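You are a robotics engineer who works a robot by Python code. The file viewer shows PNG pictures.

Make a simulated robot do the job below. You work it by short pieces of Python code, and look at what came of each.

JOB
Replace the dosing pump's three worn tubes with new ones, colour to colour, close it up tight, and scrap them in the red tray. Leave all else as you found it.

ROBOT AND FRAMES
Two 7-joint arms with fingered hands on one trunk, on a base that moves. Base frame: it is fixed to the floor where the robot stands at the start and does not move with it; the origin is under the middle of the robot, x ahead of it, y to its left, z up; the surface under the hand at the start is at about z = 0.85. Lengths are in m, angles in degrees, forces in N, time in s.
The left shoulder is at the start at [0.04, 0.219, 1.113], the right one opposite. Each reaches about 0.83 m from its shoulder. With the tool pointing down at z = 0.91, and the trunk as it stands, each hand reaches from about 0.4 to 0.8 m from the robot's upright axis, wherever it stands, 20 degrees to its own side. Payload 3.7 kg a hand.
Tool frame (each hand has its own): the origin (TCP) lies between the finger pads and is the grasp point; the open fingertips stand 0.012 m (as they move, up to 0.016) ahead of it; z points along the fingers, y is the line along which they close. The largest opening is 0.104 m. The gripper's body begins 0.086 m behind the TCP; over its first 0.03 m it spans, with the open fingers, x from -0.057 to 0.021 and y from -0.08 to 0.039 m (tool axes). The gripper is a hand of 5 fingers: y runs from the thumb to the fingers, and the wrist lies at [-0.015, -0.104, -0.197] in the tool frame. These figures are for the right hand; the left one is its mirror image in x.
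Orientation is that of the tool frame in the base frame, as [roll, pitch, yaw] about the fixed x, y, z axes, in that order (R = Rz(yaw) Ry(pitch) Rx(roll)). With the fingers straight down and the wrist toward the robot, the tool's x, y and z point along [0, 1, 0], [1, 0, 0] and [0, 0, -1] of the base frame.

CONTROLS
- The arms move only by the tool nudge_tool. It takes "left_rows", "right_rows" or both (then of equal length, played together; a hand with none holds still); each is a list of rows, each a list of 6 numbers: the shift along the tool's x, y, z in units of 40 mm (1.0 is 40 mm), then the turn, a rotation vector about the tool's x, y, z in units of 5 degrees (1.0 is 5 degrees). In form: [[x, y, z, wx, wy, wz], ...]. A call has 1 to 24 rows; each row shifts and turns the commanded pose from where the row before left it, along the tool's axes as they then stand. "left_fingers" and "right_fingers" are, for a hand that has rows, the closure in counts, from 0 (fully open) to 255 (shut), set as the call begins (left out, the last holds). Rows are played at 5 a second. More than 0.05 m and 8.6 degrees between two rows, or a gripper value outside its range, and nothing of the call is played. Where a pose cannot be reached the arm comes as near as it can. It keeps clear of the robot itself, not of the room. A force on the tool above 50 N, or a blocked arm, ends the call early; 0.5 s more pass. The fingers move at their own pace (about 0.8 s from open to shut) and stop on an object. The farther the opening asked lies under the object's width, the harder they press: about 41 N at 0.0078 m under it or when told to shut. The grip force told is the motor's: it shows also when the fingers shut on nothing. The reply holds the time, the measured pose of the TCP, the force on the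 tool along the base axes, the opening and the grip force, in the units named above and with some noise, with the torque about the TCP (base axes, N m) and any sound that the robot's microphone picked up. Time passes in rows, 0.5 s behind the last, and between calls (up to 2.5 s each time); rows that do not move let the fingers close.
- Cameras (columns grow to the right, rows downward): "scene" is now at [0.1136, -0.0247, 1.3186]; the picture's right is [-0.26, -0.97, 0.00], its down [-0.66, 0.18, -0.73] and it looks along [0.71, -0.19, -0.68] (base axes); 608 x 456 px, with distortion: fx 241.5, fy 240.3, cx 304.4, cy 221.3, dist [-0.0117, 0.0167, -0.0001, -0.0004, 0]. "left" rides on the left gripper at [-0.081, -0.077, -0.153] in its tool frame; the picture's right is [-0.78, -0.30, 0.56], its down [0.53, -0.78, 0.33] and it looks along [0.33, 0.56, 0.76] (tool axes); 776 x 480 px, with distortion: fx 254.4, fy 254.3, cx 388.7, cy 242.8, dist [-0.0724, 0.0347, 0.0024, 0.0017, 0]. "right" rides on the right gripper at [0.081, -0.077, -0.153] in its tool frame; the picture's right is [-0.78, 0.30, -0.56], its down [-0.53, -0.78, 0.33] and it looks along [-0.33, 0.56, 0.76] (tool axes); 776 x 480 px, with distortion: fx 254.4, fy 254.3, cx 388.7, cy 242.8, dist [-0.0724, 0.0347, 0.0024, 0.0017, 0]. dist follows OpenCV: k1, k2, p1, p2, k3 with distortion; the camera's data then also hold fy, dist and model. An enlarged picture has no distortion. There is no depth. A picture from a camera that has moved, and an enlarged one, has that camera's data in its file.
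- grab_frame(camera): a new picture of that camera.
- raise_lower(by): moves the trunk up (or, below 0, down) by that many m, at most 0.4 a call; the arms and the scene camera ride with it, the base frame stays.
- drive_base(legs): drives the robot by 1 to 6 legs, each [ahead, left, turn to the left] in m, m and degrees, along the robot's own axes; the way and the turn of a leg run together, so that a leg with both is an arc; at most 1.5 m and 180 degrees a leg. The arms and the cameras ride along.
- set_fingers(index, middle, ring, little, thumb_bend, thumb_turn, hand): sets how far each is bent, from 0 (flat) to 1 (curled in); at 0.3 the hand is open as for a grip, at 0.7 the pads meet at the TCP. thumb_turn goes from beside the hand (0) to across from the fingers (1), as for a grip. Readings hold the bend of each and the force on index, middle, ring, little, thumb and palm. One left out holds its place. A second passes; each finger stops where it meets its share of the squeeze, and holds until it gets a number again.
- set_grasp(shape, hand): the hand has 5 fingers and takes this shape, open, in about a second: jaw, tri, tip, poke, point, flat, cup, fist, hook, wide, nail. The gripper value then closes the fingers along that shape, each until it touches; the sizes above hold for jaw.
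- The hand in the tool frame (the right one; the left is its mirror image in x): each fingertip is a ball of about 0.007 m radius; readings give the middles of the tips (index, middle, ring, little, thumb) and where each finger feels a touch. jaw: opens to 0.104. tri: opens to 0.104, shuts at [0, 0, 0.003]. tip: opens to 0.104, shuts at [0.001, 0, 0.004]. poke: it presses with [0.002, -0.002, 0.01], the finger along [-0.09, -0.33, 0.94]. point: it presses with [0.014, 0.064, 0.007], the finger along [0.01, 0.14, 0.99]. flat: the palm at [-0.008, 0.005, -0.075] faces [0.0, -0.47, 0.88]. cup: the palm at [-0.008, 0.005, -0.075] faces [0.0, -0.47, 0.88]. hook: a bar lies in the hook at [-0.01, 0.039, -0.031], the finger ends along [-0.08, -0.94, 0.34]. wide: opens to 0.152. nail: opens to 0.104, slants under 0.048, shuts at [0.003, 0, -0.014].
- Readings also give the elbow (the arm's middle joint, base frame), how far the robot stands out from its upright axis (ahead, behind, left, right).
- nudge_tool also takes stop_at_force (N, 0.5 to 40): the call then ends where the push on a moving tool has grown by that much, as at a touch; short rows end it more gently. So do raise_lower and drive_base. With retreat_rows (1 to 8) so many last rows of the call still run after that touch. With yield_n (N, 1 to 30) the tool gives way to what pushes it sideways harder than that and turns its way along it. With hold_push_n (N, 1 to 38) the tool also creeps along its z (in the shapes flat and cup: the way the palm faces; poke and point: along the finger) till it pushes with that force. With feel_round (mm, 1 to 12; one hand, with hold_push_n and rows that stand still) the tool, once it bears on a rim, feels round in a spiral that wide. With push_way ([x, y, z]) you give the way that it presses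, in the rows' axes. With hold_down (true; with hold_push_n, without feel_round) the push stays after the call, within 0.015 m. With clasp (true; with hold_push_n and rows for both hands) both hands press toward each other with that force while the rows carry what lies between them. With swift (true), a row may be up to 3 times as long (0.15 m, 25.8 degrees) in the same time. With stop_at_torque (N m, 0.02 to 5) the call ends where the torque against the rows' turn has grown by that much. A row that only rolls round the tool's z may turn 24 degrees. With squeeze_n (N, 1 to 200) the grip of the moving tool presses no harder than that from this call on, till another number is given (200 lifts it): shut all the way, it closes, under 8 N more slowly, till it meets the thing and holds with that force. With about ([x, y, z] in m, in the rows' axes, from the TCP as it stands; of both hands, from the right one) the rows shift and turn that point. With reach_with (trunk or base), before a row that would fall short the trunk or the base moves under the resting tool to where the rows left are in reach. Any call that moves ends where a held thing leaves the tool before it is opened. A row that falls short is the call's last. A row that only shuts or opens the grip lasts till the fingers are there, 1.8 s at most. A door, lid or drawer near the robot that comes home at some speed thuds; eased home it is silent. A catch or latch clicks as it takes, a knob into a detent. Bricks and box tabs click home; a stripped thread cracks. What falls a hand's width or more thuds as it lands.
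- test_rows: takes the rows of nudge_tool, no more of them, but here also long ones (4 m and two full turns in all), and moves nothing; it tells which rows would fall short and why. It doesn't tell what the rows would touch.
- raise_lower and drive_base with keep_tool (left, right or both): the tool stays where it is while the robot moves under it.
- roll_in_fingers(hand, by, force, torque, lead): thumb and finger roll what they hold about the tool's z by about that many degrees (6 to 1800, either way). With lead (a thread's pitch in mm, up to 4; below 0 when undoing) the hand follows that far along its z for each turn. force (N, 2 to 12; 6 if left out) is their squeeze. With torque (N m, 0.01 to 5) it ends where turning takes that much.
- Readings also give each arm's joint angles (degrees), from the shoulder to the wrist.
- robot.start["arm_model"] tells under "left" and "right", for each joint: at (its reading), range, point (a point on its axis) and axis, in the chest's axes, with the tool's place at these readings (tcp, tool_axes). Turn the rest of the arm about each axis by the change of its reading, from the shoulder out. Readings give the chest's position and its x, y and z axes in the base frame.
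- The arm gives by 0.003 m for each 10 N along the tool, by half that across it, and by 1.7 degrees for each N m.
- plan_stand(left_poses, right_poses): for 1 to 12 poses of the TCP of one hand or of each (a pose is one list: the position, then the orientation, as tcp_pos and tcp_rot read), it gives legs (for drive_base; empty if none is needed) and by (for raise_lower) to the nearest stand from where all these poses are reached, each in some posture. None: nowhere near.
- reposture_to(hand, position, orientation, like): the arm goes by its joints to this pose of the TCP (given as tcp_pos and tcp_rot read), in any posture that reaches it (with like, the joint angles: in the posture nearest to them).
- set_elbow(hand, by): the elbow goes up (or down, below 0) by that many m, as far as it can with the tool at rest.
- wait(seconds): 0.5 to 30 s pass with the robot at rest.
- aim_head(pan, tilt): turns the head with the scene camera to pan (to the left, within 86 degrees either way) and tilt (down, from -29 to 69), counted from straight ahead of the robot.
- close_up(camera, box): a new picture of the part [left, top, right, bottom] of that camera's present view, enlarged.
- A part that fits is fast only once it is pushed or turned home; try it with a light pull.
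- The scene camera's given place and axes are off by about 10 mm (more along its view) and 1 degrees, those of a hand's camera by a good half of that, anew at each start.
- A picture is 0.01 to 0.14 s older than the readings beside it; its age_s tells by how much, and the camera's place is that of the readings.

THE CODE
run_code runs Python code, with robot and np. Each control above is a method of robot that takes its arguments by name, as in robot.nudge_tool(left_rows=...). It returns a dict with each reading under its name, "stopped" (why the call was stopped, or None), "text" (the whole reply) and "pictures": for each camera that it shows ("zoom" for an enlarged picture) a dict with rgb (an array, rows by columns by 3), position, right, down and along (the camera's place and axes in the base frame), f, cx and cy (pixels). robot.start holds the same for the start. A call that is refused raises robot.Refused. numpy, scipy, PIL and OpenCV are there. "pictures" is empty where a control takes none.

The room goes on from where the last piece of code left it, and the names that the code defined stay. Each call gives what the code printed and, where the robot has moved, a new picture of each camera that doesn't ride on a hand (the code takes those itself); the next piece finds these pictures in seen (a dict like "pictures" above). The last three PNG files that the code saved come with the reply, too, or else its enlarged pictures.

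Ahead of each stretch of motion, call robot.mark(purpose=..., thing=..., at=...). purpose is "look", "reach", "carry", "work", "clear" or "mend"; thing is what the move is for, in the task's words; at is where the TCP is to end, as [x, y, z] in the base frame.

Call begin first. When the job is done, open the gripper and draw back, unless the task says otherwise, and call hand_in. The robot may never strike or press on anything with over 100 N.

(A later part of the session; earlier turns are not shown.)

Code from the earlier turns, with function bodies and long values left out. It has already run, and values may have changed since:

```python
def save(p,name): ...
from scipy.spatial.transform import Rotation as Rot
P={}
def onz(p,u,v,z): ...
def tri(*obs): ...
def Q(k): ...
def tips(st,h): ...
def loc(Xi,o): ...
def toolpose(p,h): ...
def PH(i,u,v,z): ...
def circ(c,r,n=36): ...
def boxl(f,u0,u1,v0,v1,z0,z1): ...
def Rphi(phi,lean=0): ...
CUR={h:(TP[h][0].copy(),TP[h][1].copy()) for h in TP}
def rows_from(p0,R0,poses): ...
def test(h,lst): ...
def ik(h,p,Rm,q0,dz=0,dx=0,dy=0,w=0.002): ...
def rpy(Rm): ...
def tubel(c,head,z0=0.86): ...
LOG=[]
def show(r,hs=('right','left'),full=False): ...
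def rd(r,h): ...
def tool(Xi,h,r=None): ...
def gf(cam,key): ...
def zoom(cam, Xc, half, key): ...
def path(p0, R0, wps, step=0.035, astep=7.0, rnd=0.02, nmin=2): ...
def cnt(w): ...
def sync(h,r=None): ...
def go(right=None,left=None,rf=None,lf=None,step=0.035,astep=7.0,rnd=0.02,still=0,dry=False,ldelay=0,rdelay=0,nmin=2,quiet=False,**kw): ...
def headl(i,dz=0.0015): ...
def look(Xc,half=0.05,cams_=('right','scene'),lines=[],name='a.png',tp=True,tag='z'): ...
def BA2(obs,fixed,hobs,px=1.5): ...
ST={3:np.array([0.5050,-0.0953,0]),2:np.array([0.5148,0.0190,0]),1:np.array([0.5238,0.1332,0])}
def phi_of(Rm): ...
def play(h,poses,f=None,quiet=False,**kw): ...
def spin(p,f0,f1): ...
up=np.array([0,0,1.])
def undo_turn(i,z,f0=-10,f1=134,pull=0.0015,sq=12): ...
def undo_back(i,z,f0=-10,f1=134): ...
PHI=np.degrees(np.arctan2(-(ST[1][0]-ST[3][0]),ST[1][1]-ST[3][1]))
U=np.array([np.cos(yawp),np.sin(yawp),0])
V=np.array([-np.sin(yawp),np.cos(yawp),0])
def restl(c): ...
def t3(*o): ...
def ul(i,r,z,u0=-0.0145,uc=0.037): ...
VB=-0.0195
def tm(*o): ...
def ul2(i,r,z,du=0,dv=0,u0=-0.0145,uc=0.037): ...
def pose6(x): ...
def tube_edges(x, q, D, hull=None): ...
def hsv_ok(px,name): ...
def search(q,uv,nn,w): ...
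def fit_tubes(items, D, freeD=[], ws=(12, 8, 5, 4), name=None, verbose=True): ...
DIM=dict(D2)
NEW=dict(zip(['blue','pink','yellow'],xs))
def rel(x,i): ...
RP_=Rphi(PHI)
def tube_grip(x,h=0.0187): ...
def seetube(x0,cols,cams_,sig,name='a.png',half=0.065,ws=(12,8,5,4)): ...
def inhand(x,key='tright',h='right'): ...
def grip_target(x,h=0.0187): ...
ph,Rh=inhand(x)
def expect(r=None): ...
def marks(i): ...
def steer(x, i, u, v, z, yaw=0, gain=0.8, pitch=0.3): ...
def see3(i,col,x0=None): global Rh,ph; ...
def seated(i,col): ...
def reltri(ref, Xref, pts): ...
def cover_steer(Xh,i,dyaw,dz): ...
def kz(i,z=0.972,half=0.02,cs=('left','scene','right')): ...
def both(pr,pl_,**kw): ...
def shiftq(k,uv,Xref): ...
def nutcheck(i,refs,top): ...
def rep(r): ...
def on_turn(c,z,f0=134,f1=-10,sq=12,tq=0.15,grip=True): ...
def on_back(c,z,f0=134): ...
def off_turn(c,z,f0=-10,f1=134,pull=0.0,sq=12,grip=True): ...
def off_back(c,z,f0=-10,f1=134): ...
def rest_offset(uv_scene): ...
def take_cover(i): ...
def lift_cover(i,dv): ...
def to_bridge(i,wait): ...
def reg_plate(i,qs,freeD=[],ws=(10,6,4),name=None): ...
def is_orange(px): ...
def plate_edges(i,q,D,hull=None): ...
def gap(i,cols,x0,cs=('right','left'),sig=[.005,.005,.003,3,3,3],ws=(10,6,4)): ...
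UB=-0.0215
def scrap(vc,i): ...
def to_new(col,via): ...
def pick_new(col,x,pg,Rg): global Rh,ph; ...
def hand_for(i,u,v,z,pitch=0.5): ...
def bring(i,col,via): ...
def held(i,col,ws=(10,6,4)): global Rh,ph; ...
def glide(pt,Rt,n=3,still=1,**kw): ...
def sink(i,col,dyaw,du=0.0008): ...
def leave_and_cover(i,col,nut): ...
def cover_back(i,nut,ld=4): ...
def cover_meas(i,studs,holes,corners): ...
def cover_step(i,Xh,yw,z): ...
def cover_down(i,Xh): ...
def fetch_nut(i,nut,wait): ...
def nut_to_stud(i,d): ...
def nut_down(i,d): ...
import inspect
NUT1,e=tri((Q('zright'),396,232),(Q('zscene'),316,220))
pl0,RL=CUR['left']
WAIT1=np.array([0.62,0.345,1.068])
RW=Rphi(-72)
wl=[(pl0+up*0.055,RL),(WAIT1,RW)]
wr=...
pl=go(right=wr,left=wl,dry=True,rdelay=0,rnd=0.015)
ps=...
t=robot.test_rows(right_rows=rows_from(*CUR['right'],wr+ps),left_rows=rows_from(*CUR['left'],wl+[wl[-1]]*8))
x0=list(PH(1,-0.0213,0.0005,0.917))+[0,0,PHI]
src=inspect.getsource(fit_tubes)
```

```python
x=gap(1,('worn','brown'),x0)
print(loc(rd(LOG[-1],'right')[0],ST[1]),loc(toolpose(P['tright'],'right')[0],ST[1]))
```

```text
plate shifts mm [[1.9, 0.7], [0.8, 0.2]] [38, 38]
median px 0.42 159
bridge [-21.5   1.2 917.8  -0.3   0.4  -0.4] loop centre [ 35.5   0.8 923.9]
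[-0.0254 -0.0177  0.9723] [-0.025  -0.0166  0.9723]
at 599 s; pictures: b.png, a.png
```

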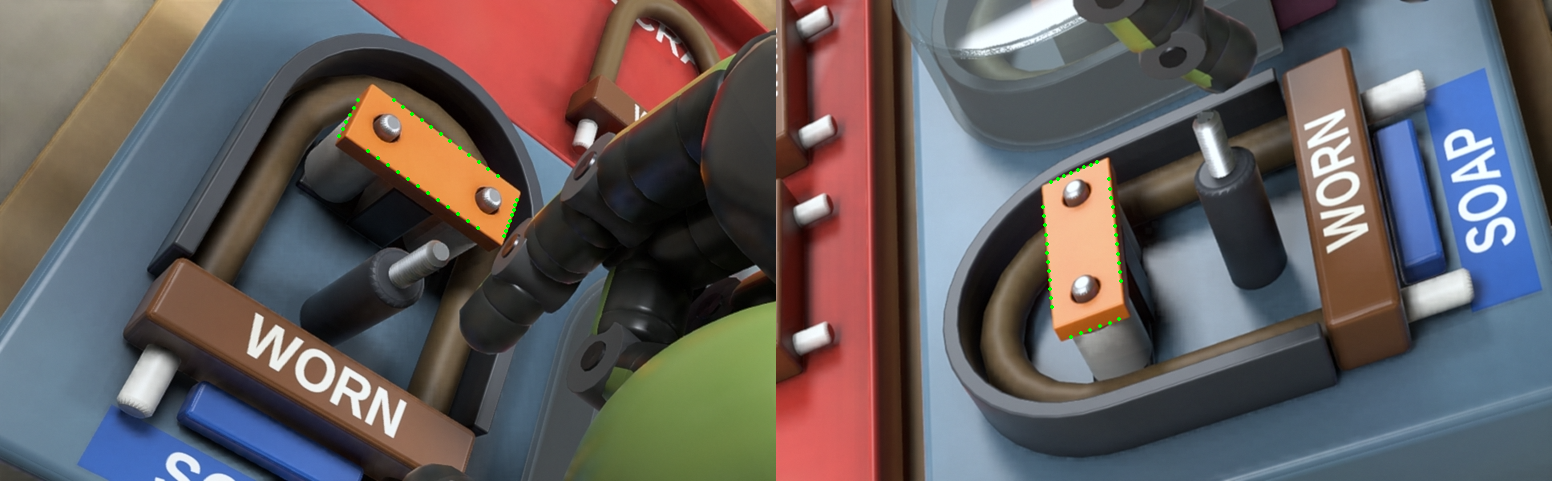

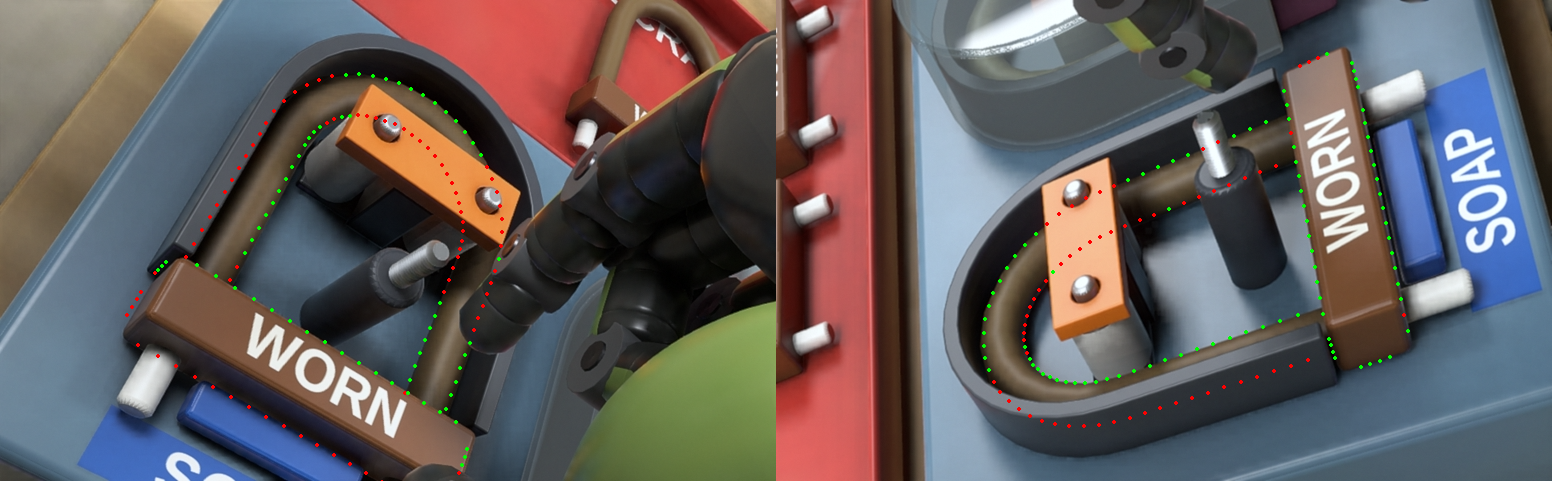

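```python
sync('right');ub,vb=-0.0207,-0.0183
r=go(right=[(PH(1,ub,vb,0.956),RP_),(PH(1,ub,vb,0.9358),RP_)],step=0.008,rnd=0.004,still=1,stop_at_force=2.5)
print([loc(t,ST[1]).round(4) for t in tips(LOG[-1],'right')[[0,4]]])
look(PH(1,-0.01,-0.005,0.935),0.045,('right','left','scene'),name='a.png')
```

```text
t 600.9 stopped: None
  right [0.5035, 0.1175, 0.9369] [179.8, 0.2, 85.5] F [0.5, 0.4, 0.4] M [0.0, -0.03, -0.02] open 0.028 grip 0.1 [0.1, 0.1, 0.0, 0.0, 0.0, 0.0]
  > right joints allow a turn about the tool's z of: [90.0, -210.0]
   err right [1.8 0.8 1.1] [-0.2 -0.2  0.2]
[array([ 0.0005, -0.0161,  0.9331]), array([-0.0398, -0.0178,  0.9333])]
at 601 s; pictures: scene, a.png
```

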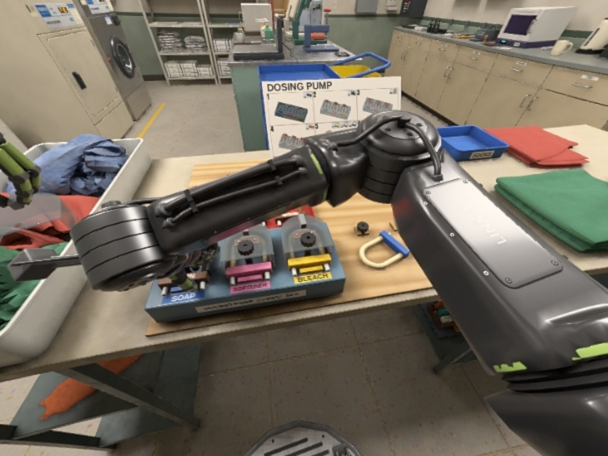

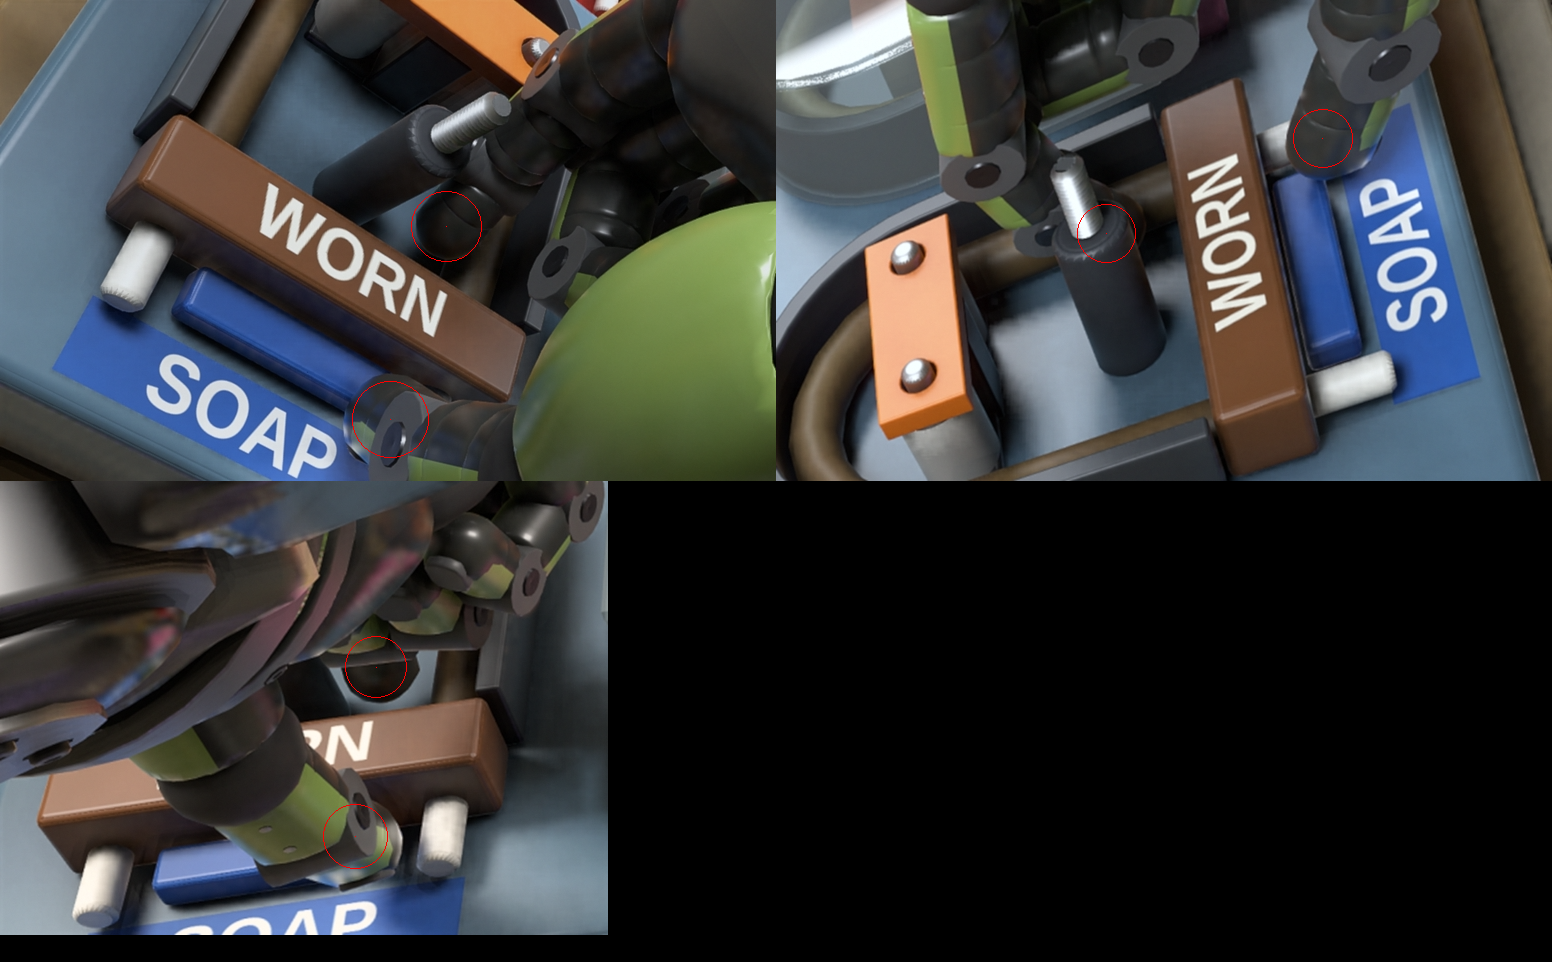

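```python
p0,R0=CUR['right'];p0=p0-up*0.0009-U*0.0008
r=play('right',[(p0,R0)]*5,255,squeeze_n=22);print(r['right_fingertips'])
robot.mark(purpose='carry',thing='worn soap tube',at=[float(a) for a in PH(3,0.172,0.218+VB,0.882)])
Rp=lambda a:Rot.from_rotvec(V*np.radians(a)).as_matrix()
ps=[(p0+up*z+U*0.0012*z/0.009,Rp(3*z/0.009)@R0) for z in (0.002,0.0045,0.007,0.009)]
r=play('right',ps+[ps[-1]],stop_at_force=6)
x=gap(1,('worn','brown'),list(PH(1,-0.021,0.001,0.9265))+[0,3,PHI])
```

```text
t 602.4 stopped: None
  right [0.5018, 0.1171, 0.9346] [179.8, 0.1, 85.4] F [-1.1, -0.9, 2.3] M [-0.01, 0.01, -0.06] open 0.0103 grip 22.0 [18.9, 0.0, 0.0, 0.0, 19.5, 0.0]
  > right joints allow a turn about the tool's z of: [90.0, -210.0]
[[0.0011, 0.0104, 0.0031], [-0.0088, -0.0043, -0.0517], [-0.0239, -0.007, -0.0602], [-0.0355, -0.0081, -0.0652], [-0.0005, -0.0167, 0.0033]]
t 603.5 stopped: None
  right [0.5033, 0.1156, 0.945] [-177.3, 0.3, 85.2] F [-0.2, 0.2, -0.4] M [-0.02, 0.01, 0.0] open 0.0099 grip 22.1 [20.9, 0.1, 0.0, 0.0, 21.0, 0.1]
  > right joints allow a turn about the tool's z of: [80.0, -200.0]
plate shifts mm [[2.3, 0.2], [0.8, -0.0]] [38, 38]
median px 0.69 146
bridge [-20.7  -0.2 925.8  -2.3   2.4  -0.2] loop centre [ 36.5  -0.2 929.9]
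at 604 s; pictures: scene, b.png, a.png
```

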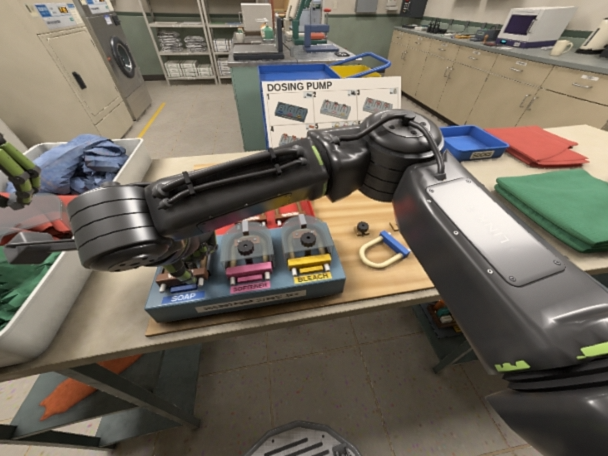

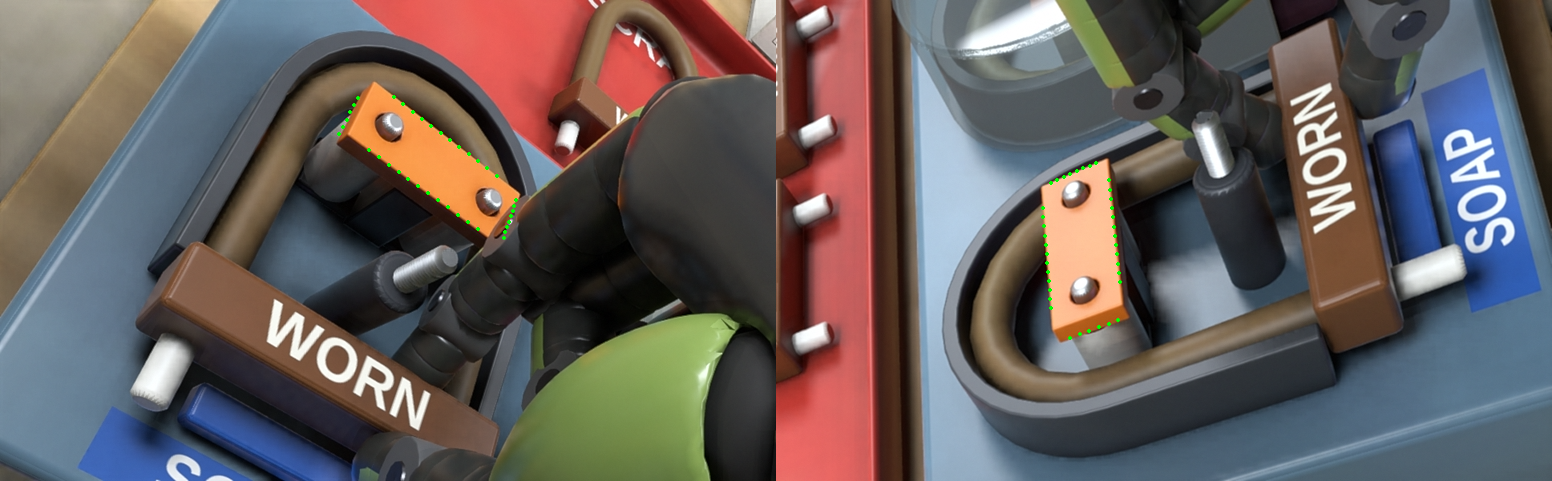

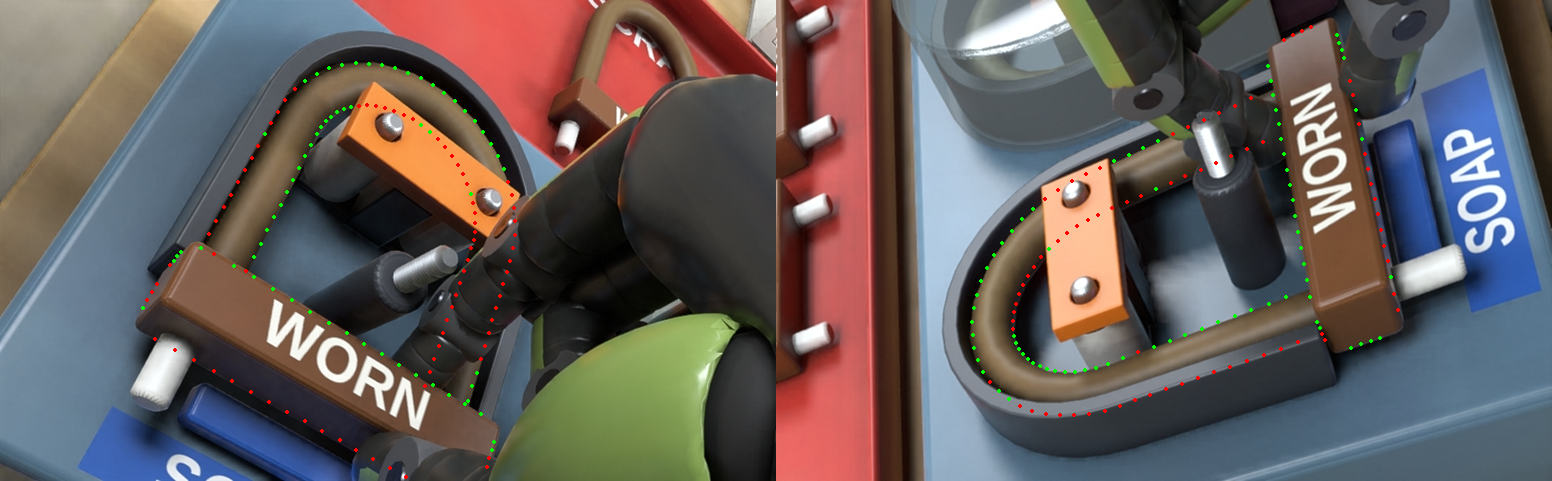

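```python
p1,R1=CUR['right']
prof=[(0.003,0.0004,0.6),(0.006,0.0008,1.3),(0.009,0.0012,2.0),(0.012,0.0016,2.5),(0.0135,0.0029,2.5),(0.016,0.0034,2.5),(0.020,0.0034,2.5),(0.024,0.0034,2.5),(0.029,0.0034,2.5)]
ps=[(p1+up*z+U*u+V*0.0004*min(1,z/0.009),Rp(a)@R1) for z,u,a in prof]
r=play('right',ps+[ps[-1]],stop_at_force=4)
x=gap(1,('worn','brown'),list(PH(1,-0.018,0.0,0.955))+[-2.3,5,PHI])
```

```text
t 605.7 stopped: None
  right [0.5054, 0.1156, 0.9745] [-174.8, 0.1, 85.3] F [-0.2, -0.4, -0.4] M [-0.03, -0.01, -0.01] open 0.0099 grip 22.4 [20.9, 0.1, 0.1, 0.0, 20.9, 0.0]
  > right joints allow a turn about the tool's z of: [70.0, -180.0]
plate shifts mm [[1.9, 0.8], [0.7, 0.1]] [35, 31]
median px 0.95 214
bridge [-18.9  -0.  955.6  -1.6   5.2   0.2] loop centre [ 38.4   0.3 956.8]
at 606 s; pictures: scene, b.png, a.png
```

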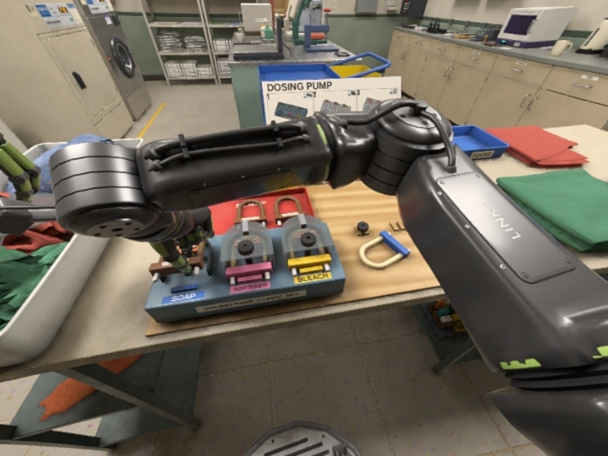

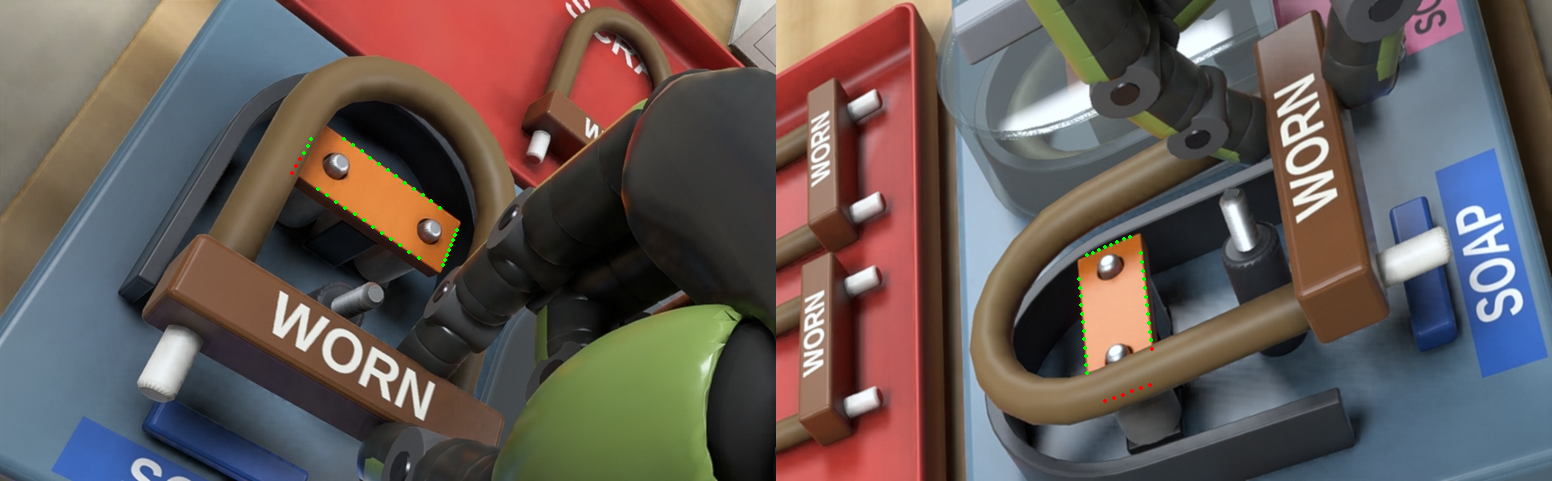

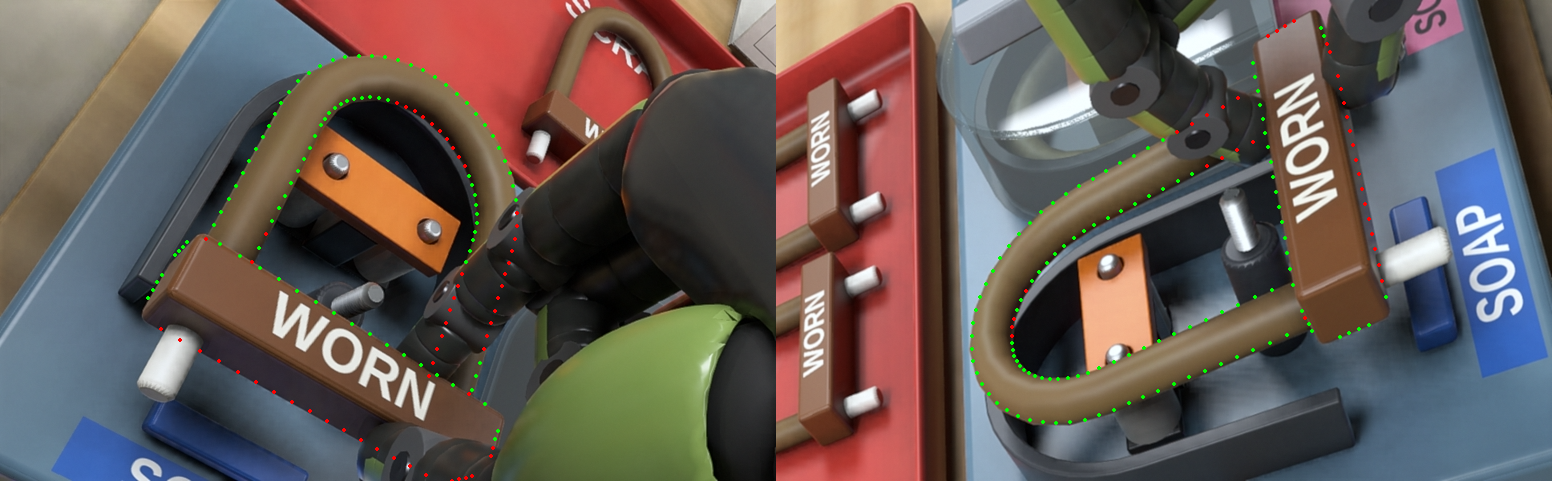

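```python
f3=lambda u,v,z:PH(3,u,v,z)
vc=0.218
ls=boxl(f3,0.173-0.008,0.173+0.008,vc-0.0406,vc+0.0406,0.864,0.883)+boxl(f3,0.173-0.024,0.173+0.094,vc-0.037,vc+0.037,0.864,0.865)
look(PH(3,0.2,0.18,0.87),0.11,('left','right'),lines=ls,tp=False)
```

```text
at 606 s; pictures: a.png
```

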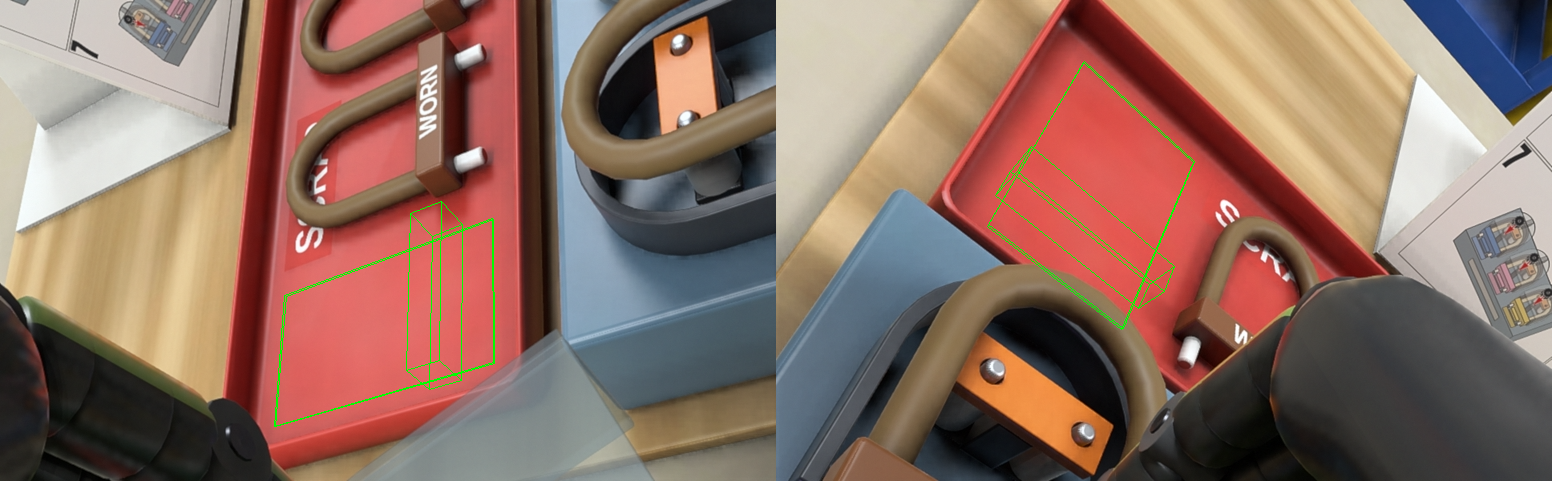

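```python
r=scrap(0.215,1)
look(PH(3,0.2,0.2,0.87),0.08,('left','right'),tp=False)
```

```text
11 rows: ['every row is in reach']
t 608.4 stopped: None
  right [0.6912, 0.0853, 0.8992] [179.7, -0.1, 85.3] F [0.1, -0.5, -0.4] M [-0.02, -0.01, 0.01] open 0.0099 grip 22.1 [20.9, 0.1, 0.0, 0.1, 20.8, 0.0]
  > right joints allow a turn about the tool's z of: [50.0, -90.0]
   err right [-1.3 -0.1  2.2] [ 0.1 -0.3  0. ]
t 610.2 stopped: stopped in row 6 (right hand): the force on the tool changed by as much as was asked; the commanded pose now lies on the row's line, as far along as the tool got
  right [0.6966, 0.0849, 0.8805] [179.8, 0.0, 85.3] F [-0.5, -0.5, 1.0] M [0.0, 0.0, -0.01] open 0.0099 grip 21.9 [20.9, 0.0, 0.0, 0.0, 21.0, 0.0]
  > right joints allow a turn about the tool's z of: [40.0, -90.0]
  > stopped in row 6 (right hand): the force on the tool changed by as much as was asked; the commanded pose now lies on the row's line, as far along as the tool got
   err right [ 3.2 -0.5  2.5] [-0.  -0.2  0. ]
at 610 s; pictures: scene, a.png
```

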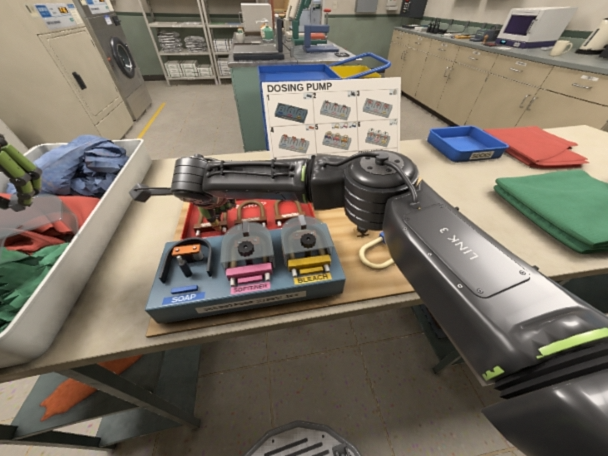

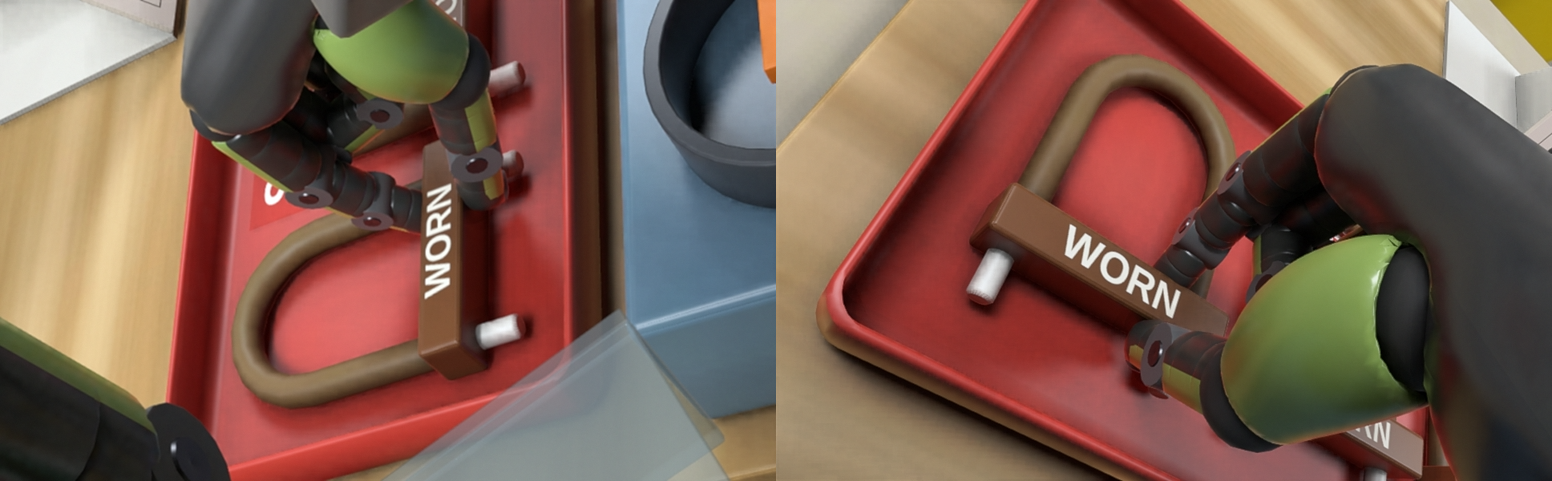

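```python
print(NEW['blue'])
via=[(np.array([0.675,-0.03,0.985]),Rphi(25)),(np.array([0.60,-0.235,0.99]),Rphi(78))]
pg,Rg=tube_grip(NEW['blue']);p0,R0=CUR['right']
pl=go(right=[(p0+up*0.07,R0)]+via+[(pg+up*0.08,Rphi(NEW['blue'][5]-3)),(pg+up*0.035,Rg)],dry=True,rdelay=1,rnd=0.025)
for a in pl['right']: print(a[0].round(3),round(phi_of(a[1])))
```

```text
[  0.525   -0.3144   0.8608   0.1206   0.8268 106.1477]
22 rows: ['every row is in reach']
[0.697 0.085 0.88 ] -5
[0.697 0.085 0.899] -5
[0.697 0.085 0.932] -5
[0.694 0.073 0.953] -2
[0.69  0.047 0.962] 5
[0.685 0.022 0.97 ] 12
[ 0.68  -0.004  0.977] 18
[ 0.674 -0.03   0.984] 25
[ 0.666 -0.056  0.986] 32
[ 0.656 -0.082  0.986] 38
[ 0.647 -0.108  0.987] 45
[ 0.637 -0.133  0.988] 52
[ 0.628 -0.159  0.988] 58
[ 0.618 -0.185  0.989] 65
[ 0.609 -0.211  0.989] 72
[ 0.598 -0.236  0.988] 78
[ 0.584 -0.256  0.981] 85
[ 0.569 -0.276  0.973] 92
[ 0.554 -0.295  0.965] 98
[ 0.544 -0.308  0.948] 104
[ 0.544 -0.309  0.926] 105
[ 0.544 -0.309  0.915] 106
at 610 s; pictures: scene
```

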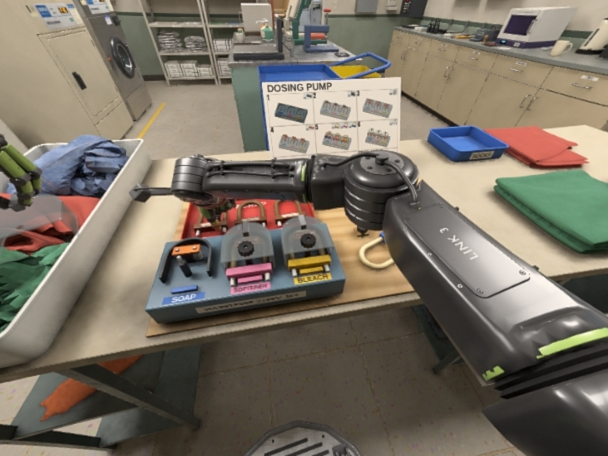

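```python
x=to_new('blue',via)
pg,Rg=grip_target(x);print(pg,phi_of(Rg))
zoom('scene',PH(3,0.2,0.115,0.87),0.13,'tray');save(P['tray'],'b.png')
```

```text
22 rows: ['every row is in reach']
t 616.2 stopped: None
  right [0.5432, -0.3083, 0.9146] [179.9, -0.2, -164.1] F [-0.6, -0.6, 0.0] M [0.0, -0.01, -0.01] open 0.0286 grip 0.1 [0.1, 0.1, 0.1, 0.1, 0.0, 0.0]
  > right joints allow a turn about the tool's z of: [240.0, -90.0]
   err right [-0.5  0.6  0.1] [ 0.   0.2 -0.2]
median px 0.52 117
[  0.5253  -0.3153   0.8611   0.1875   0.7739 106.3842] [  0.525   -0.3144   0.8608   0.1206   0.8268 106.1477]
grip z by camera 0.8796759646120419
[ 0.5435 -0.3103  0.8797] 106.384241473323
at 616 s; pictures: scene, a.png, b.png
```

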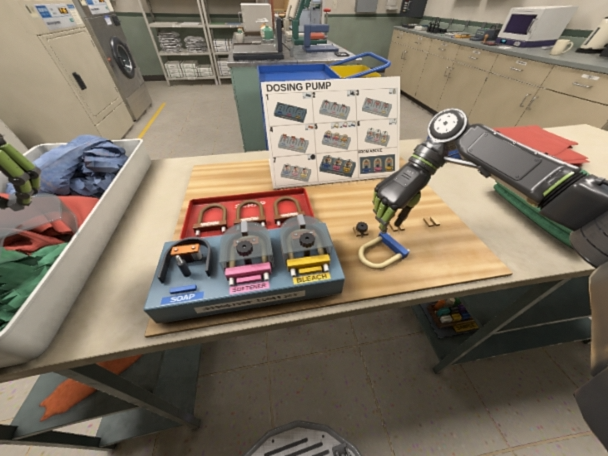

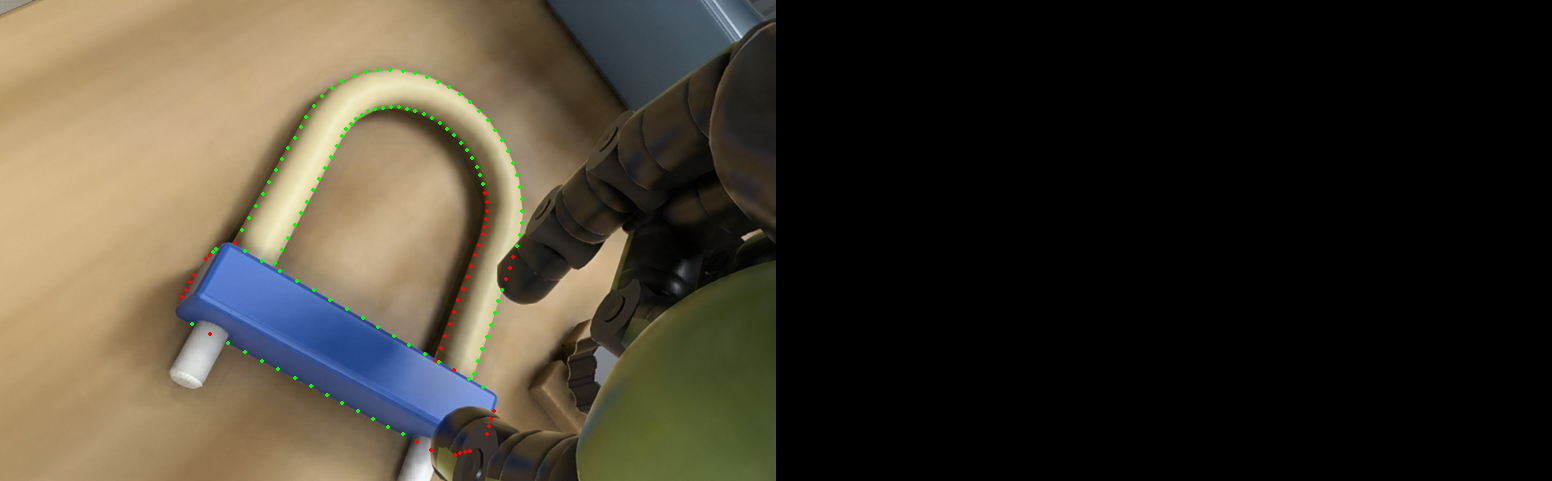

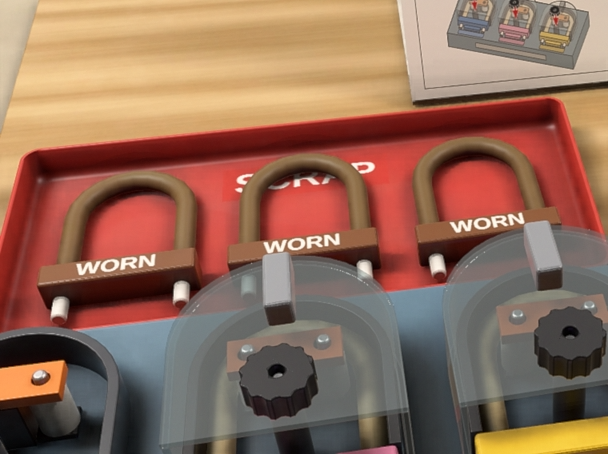

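```python
x=pick_new('blue',x,pg,Rg)
print(Rot.from_matrix(Rphi(0)@Rh).as_euler('xyz',degrees=True),ph)
```

```text
t 617.7 stopped: None
  right [0.5431, -0.312, 0.8806] [179.9, -0.2, -163.5] F [0.5, -0.4, 0.1] M [-0.01, 0.01, -0.02] open 0.0286 grip 0.0 [0.0, 0.0, 0.0, 0.0, 0.0, 0.1]
  > right joints allow a turn about the tool's z of: [250.0, -100.0]
   err right [-0.4 -1.7  0.9] [0.  0.2 0.1]
t 620.0 stopped: None
  right [0.543, -0.3117, 0.8808] [179.8, -0.2, -163.5] F [0.0, 0.8, 0.0] M [0.04, 0.0, 0.03] open 0.0103 grip 21.6 [20.4, 0.0, 0.1, 0.0, 20.1, 0.0]
  > right joints allow a turn about the tool's z of: [250.0, -100.0]
[[0.0006, 0.0115, 0.004], [-0.0082, -0.0019, -0.0584], [-0.0258, -0.0062, -0.0645], [-0.0361, -0.0054, -0.0698], [-0.0003, -0.0141, 0.0024]]
median px 0.43 89
[  0.5261  -0.3163   0.8611  -0.0087   1.0123 109.1286] [ 0.0186 -0.002   0.0191] [-0.1592  1.245   2.6552]
[-0.1592  1.245   2.6552] [ 0.0186 -0.002   0.0191]
at 620 s; pictures: scene, a.png
```

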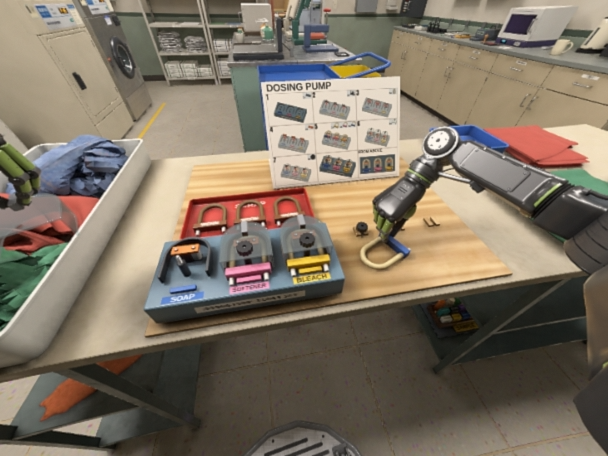

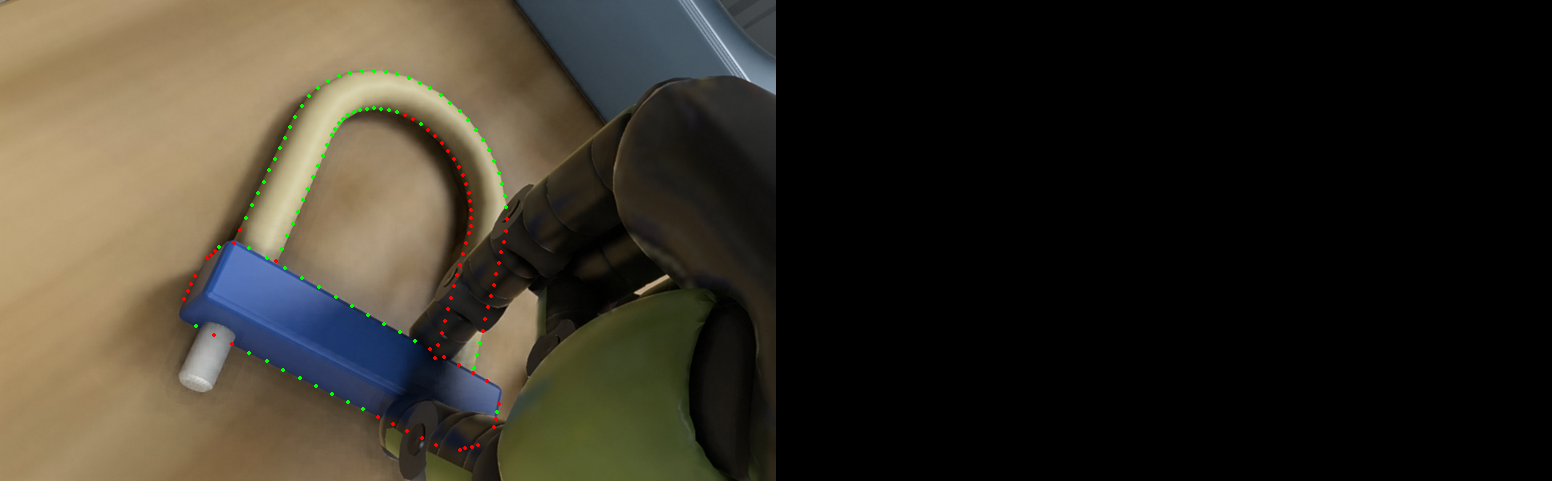

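```python
Rh=Rphi(0).T@Rot.from_euler('xyz',[-1.0,1.2,0.7],degrees=True).as_matrix()
via=[(np.array([0.54,-0.275,1.018]),Rphi(92)),(PH(1,-0.017,-0.06,1.028),Rphi(PHI+8))]
p0,R0=CUR['right'];hov,Rv=hand_for(1,-0.0185,0,0.960)
pl=go(right=[(p0+up*0.07,R0)]+via+[(hov+up*0.035,Rv),(hov,Rv)],dry=True,rnd=0.012)
for a in pl['right']: print(a[0].round(3),round(phi_of(a[1])),(a[0]+a[1]@ph+a[1]@Rh@[0.094,0,0]).round(3))
```

```text
21 rows: ['every row is in reach']
[ 0.543 -0.31   0.898] 106 [ 0.499 -0.228  0.877]
[ 0.543 -0.31   0.933] 106 [ 0.499 -0.228  0.912]
[ 0.543 -0.302  0.965] 103 [ 0.503 -0.217  0.944]
[ 0.541 -0.287  0.995] 97 [ 0.511 -0.198  0.974]
[ 0.539 -0.268  1.018] 90 [ 0.519 -0.176  0.997]
[ 0.536 -0.241  1.019] 83 [ 0.527 -0.148  0.998]
[ 0.533 -0.214  1.02 ] 77 [ 0.535 -0.12   0.999]
[ 0.53  -0.188  1.021] 70 [ 0.544 -0.094  0.999]
[ 0.528 -0.161  1.021] 63 [ 0.552 -0.07   1.   ]
[ 0.525 -0.134  1.022] 56 [ 0.559 -0.046  1.001]
[ 0.522 -0.107  1.023] 49 [ 0.567 -0.024  1.002]
[ 0.519 -0.08   1.024] 42 [ 0.573 -0.003  1.003]
[ 0.516 -0.053  1.024] 36 [0.579 0.017 1.003]
[ 0.513 -0.026  1.025] 29 [0.584 0.036 1.004]
[0.51  0.001 1.026] 22 [0.588 0.054 1.005]
[0.507 0.028 1.027] 15 [0.591 0.071 1.006]
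[0.504 0.055 1.027] 8 [0.592 0.088 1.006]
[0.503 0.083 1.025] 2 [0.594 0.105 1.004]
[0.505 0.113 1.013] -5 [0.599 0.125 0.993]
[0.505 0.116 0.991] -5 [0.599 0.127 0.971]
[0.505 0.116 0.979] -5 [0.599 0.127 0.959]
at 620 s; pictures: scene
```

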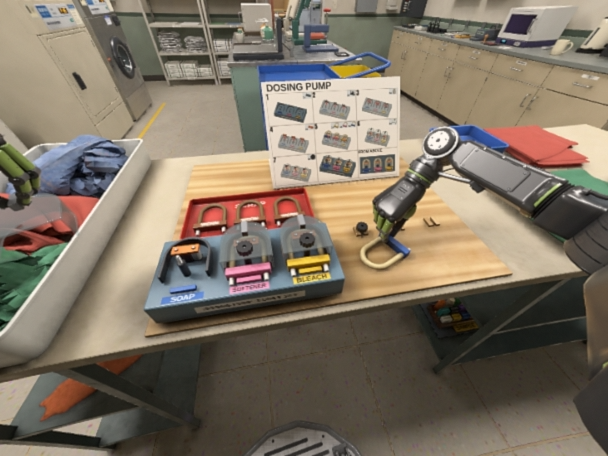

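```python
r=bring(1,'blue',via)
x=held(1,'blue')
```

```text
21 rows: ['every row is in reach']
[[-0.0132 -0.0796  1.0274]
 [-0.017  -0.0516  1.025 ]
 [-0.0169 -0.0216  1.0127]
 [-0.0169 -0.0189  0.9907]
 [-0.0169 -0.0189  0.9787]]
t 625.5 stopped: None
  right [0.5016, 0.1146, 0.9789] [179.4, -1.0, 85.2] F [0.3, 0.2, -0.7] M [0.0, -0.03, 0.02] open 0.0104 grip 21.7 [20.6, 0.1, 0.0, 0.0, 20.6, 0.1]
  > right joints allow a turn about the tool's z of: [80.0, -210.0]
   err right [-3.8 -1.1  0.2] [-0.   0.1  0.6]
median px 0.53 101
plate shifts mm [[1.2, 1.8], [0.8, -0.0]] [31, 29]
median px 0.62 221
bridge [-19.9   0.5 958.4  -0.    3.3  -6.7] loop centre [ 36.9  -6.2 961.6]
at 626 s; pictures: scene, b.png, a.png
```

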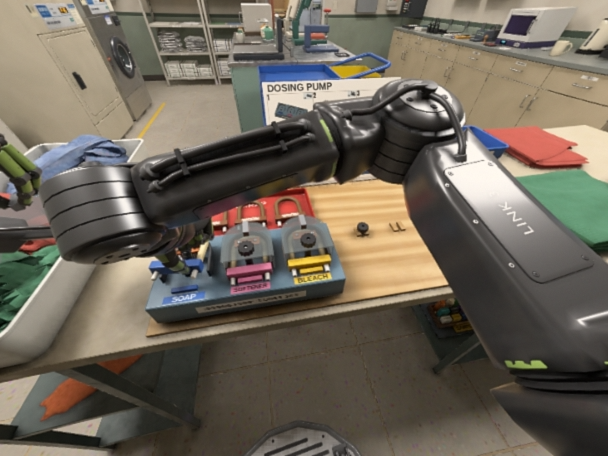

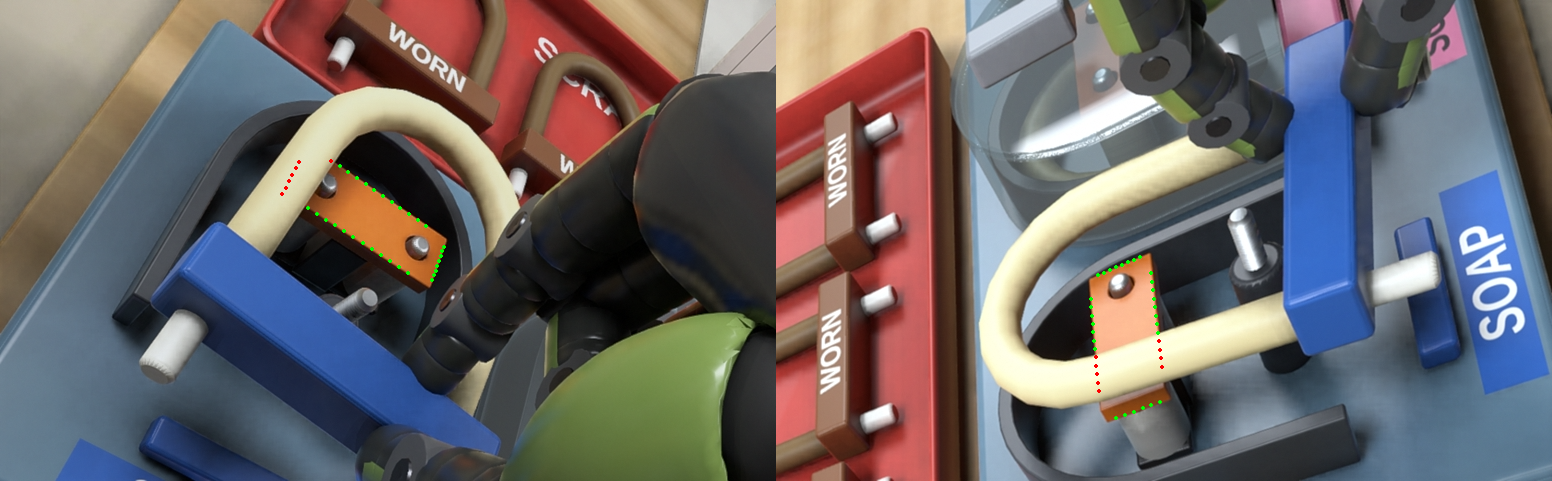

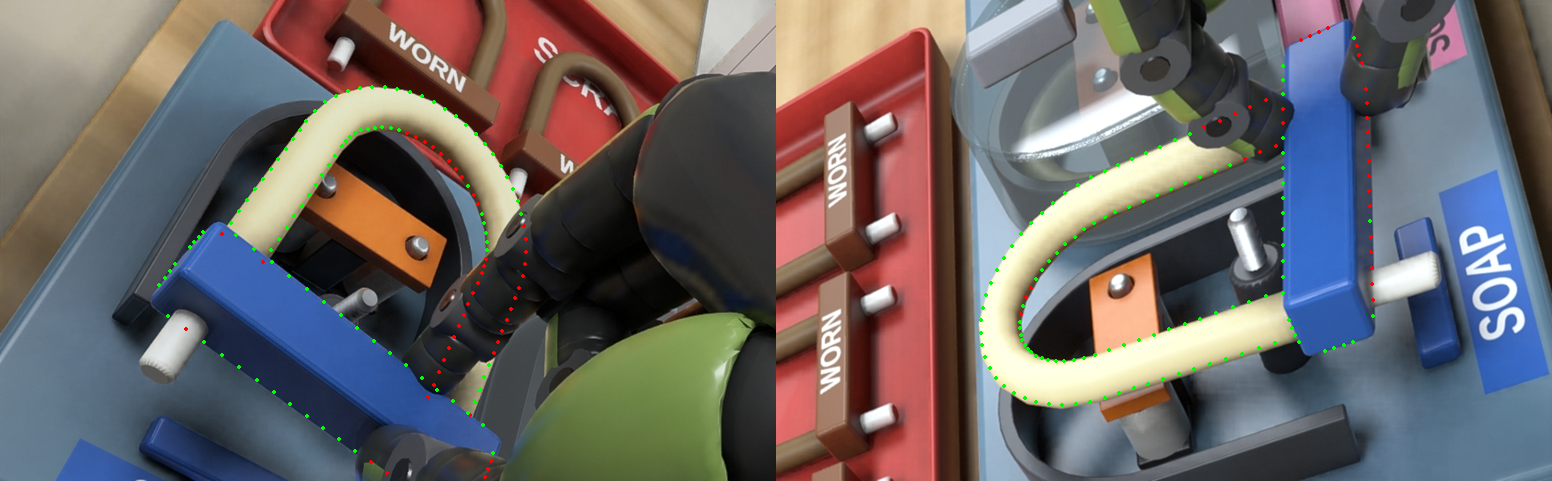

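```python
sync('right')
pt,Rt=steer(x,1,-0.0187,0.0006,0.954,yaw=0,gain=0.95,pitch=5)
print(pt-CUR['right'][0])
r=glide(pt,Rt,n=4,still=1,stop_at_force=3)
x=held(1,'blue')
```

```text
[ 0.0041 -0.0002 -0.0044]
t 626.7 stopped: None
  right [0.507, 0.1148, 0.9756] [-178.8, -1.1, 91.3] F [0.6, 0.2, -0.2] M [0.02, 0.01, 0.04] open 0.0102 grip 21.8 [20.6, 0.0, 0.0, 0.0, 20.5, 0.0]
  > right joints allow a turn about the tool's z of: [90.0, -190.0]
None
median px 0.52 112
plate shifts mm [[1.4, 1.3], [0.7, -0.1]] [33, 32]
median px 0.6 246
bridge [-20.2  -1.5 954.2  -1.1   4.8   6.5] loop centre [ 36.7   5.1 956. ]
at 627 s; pictures: scene, b.png, a.png
```

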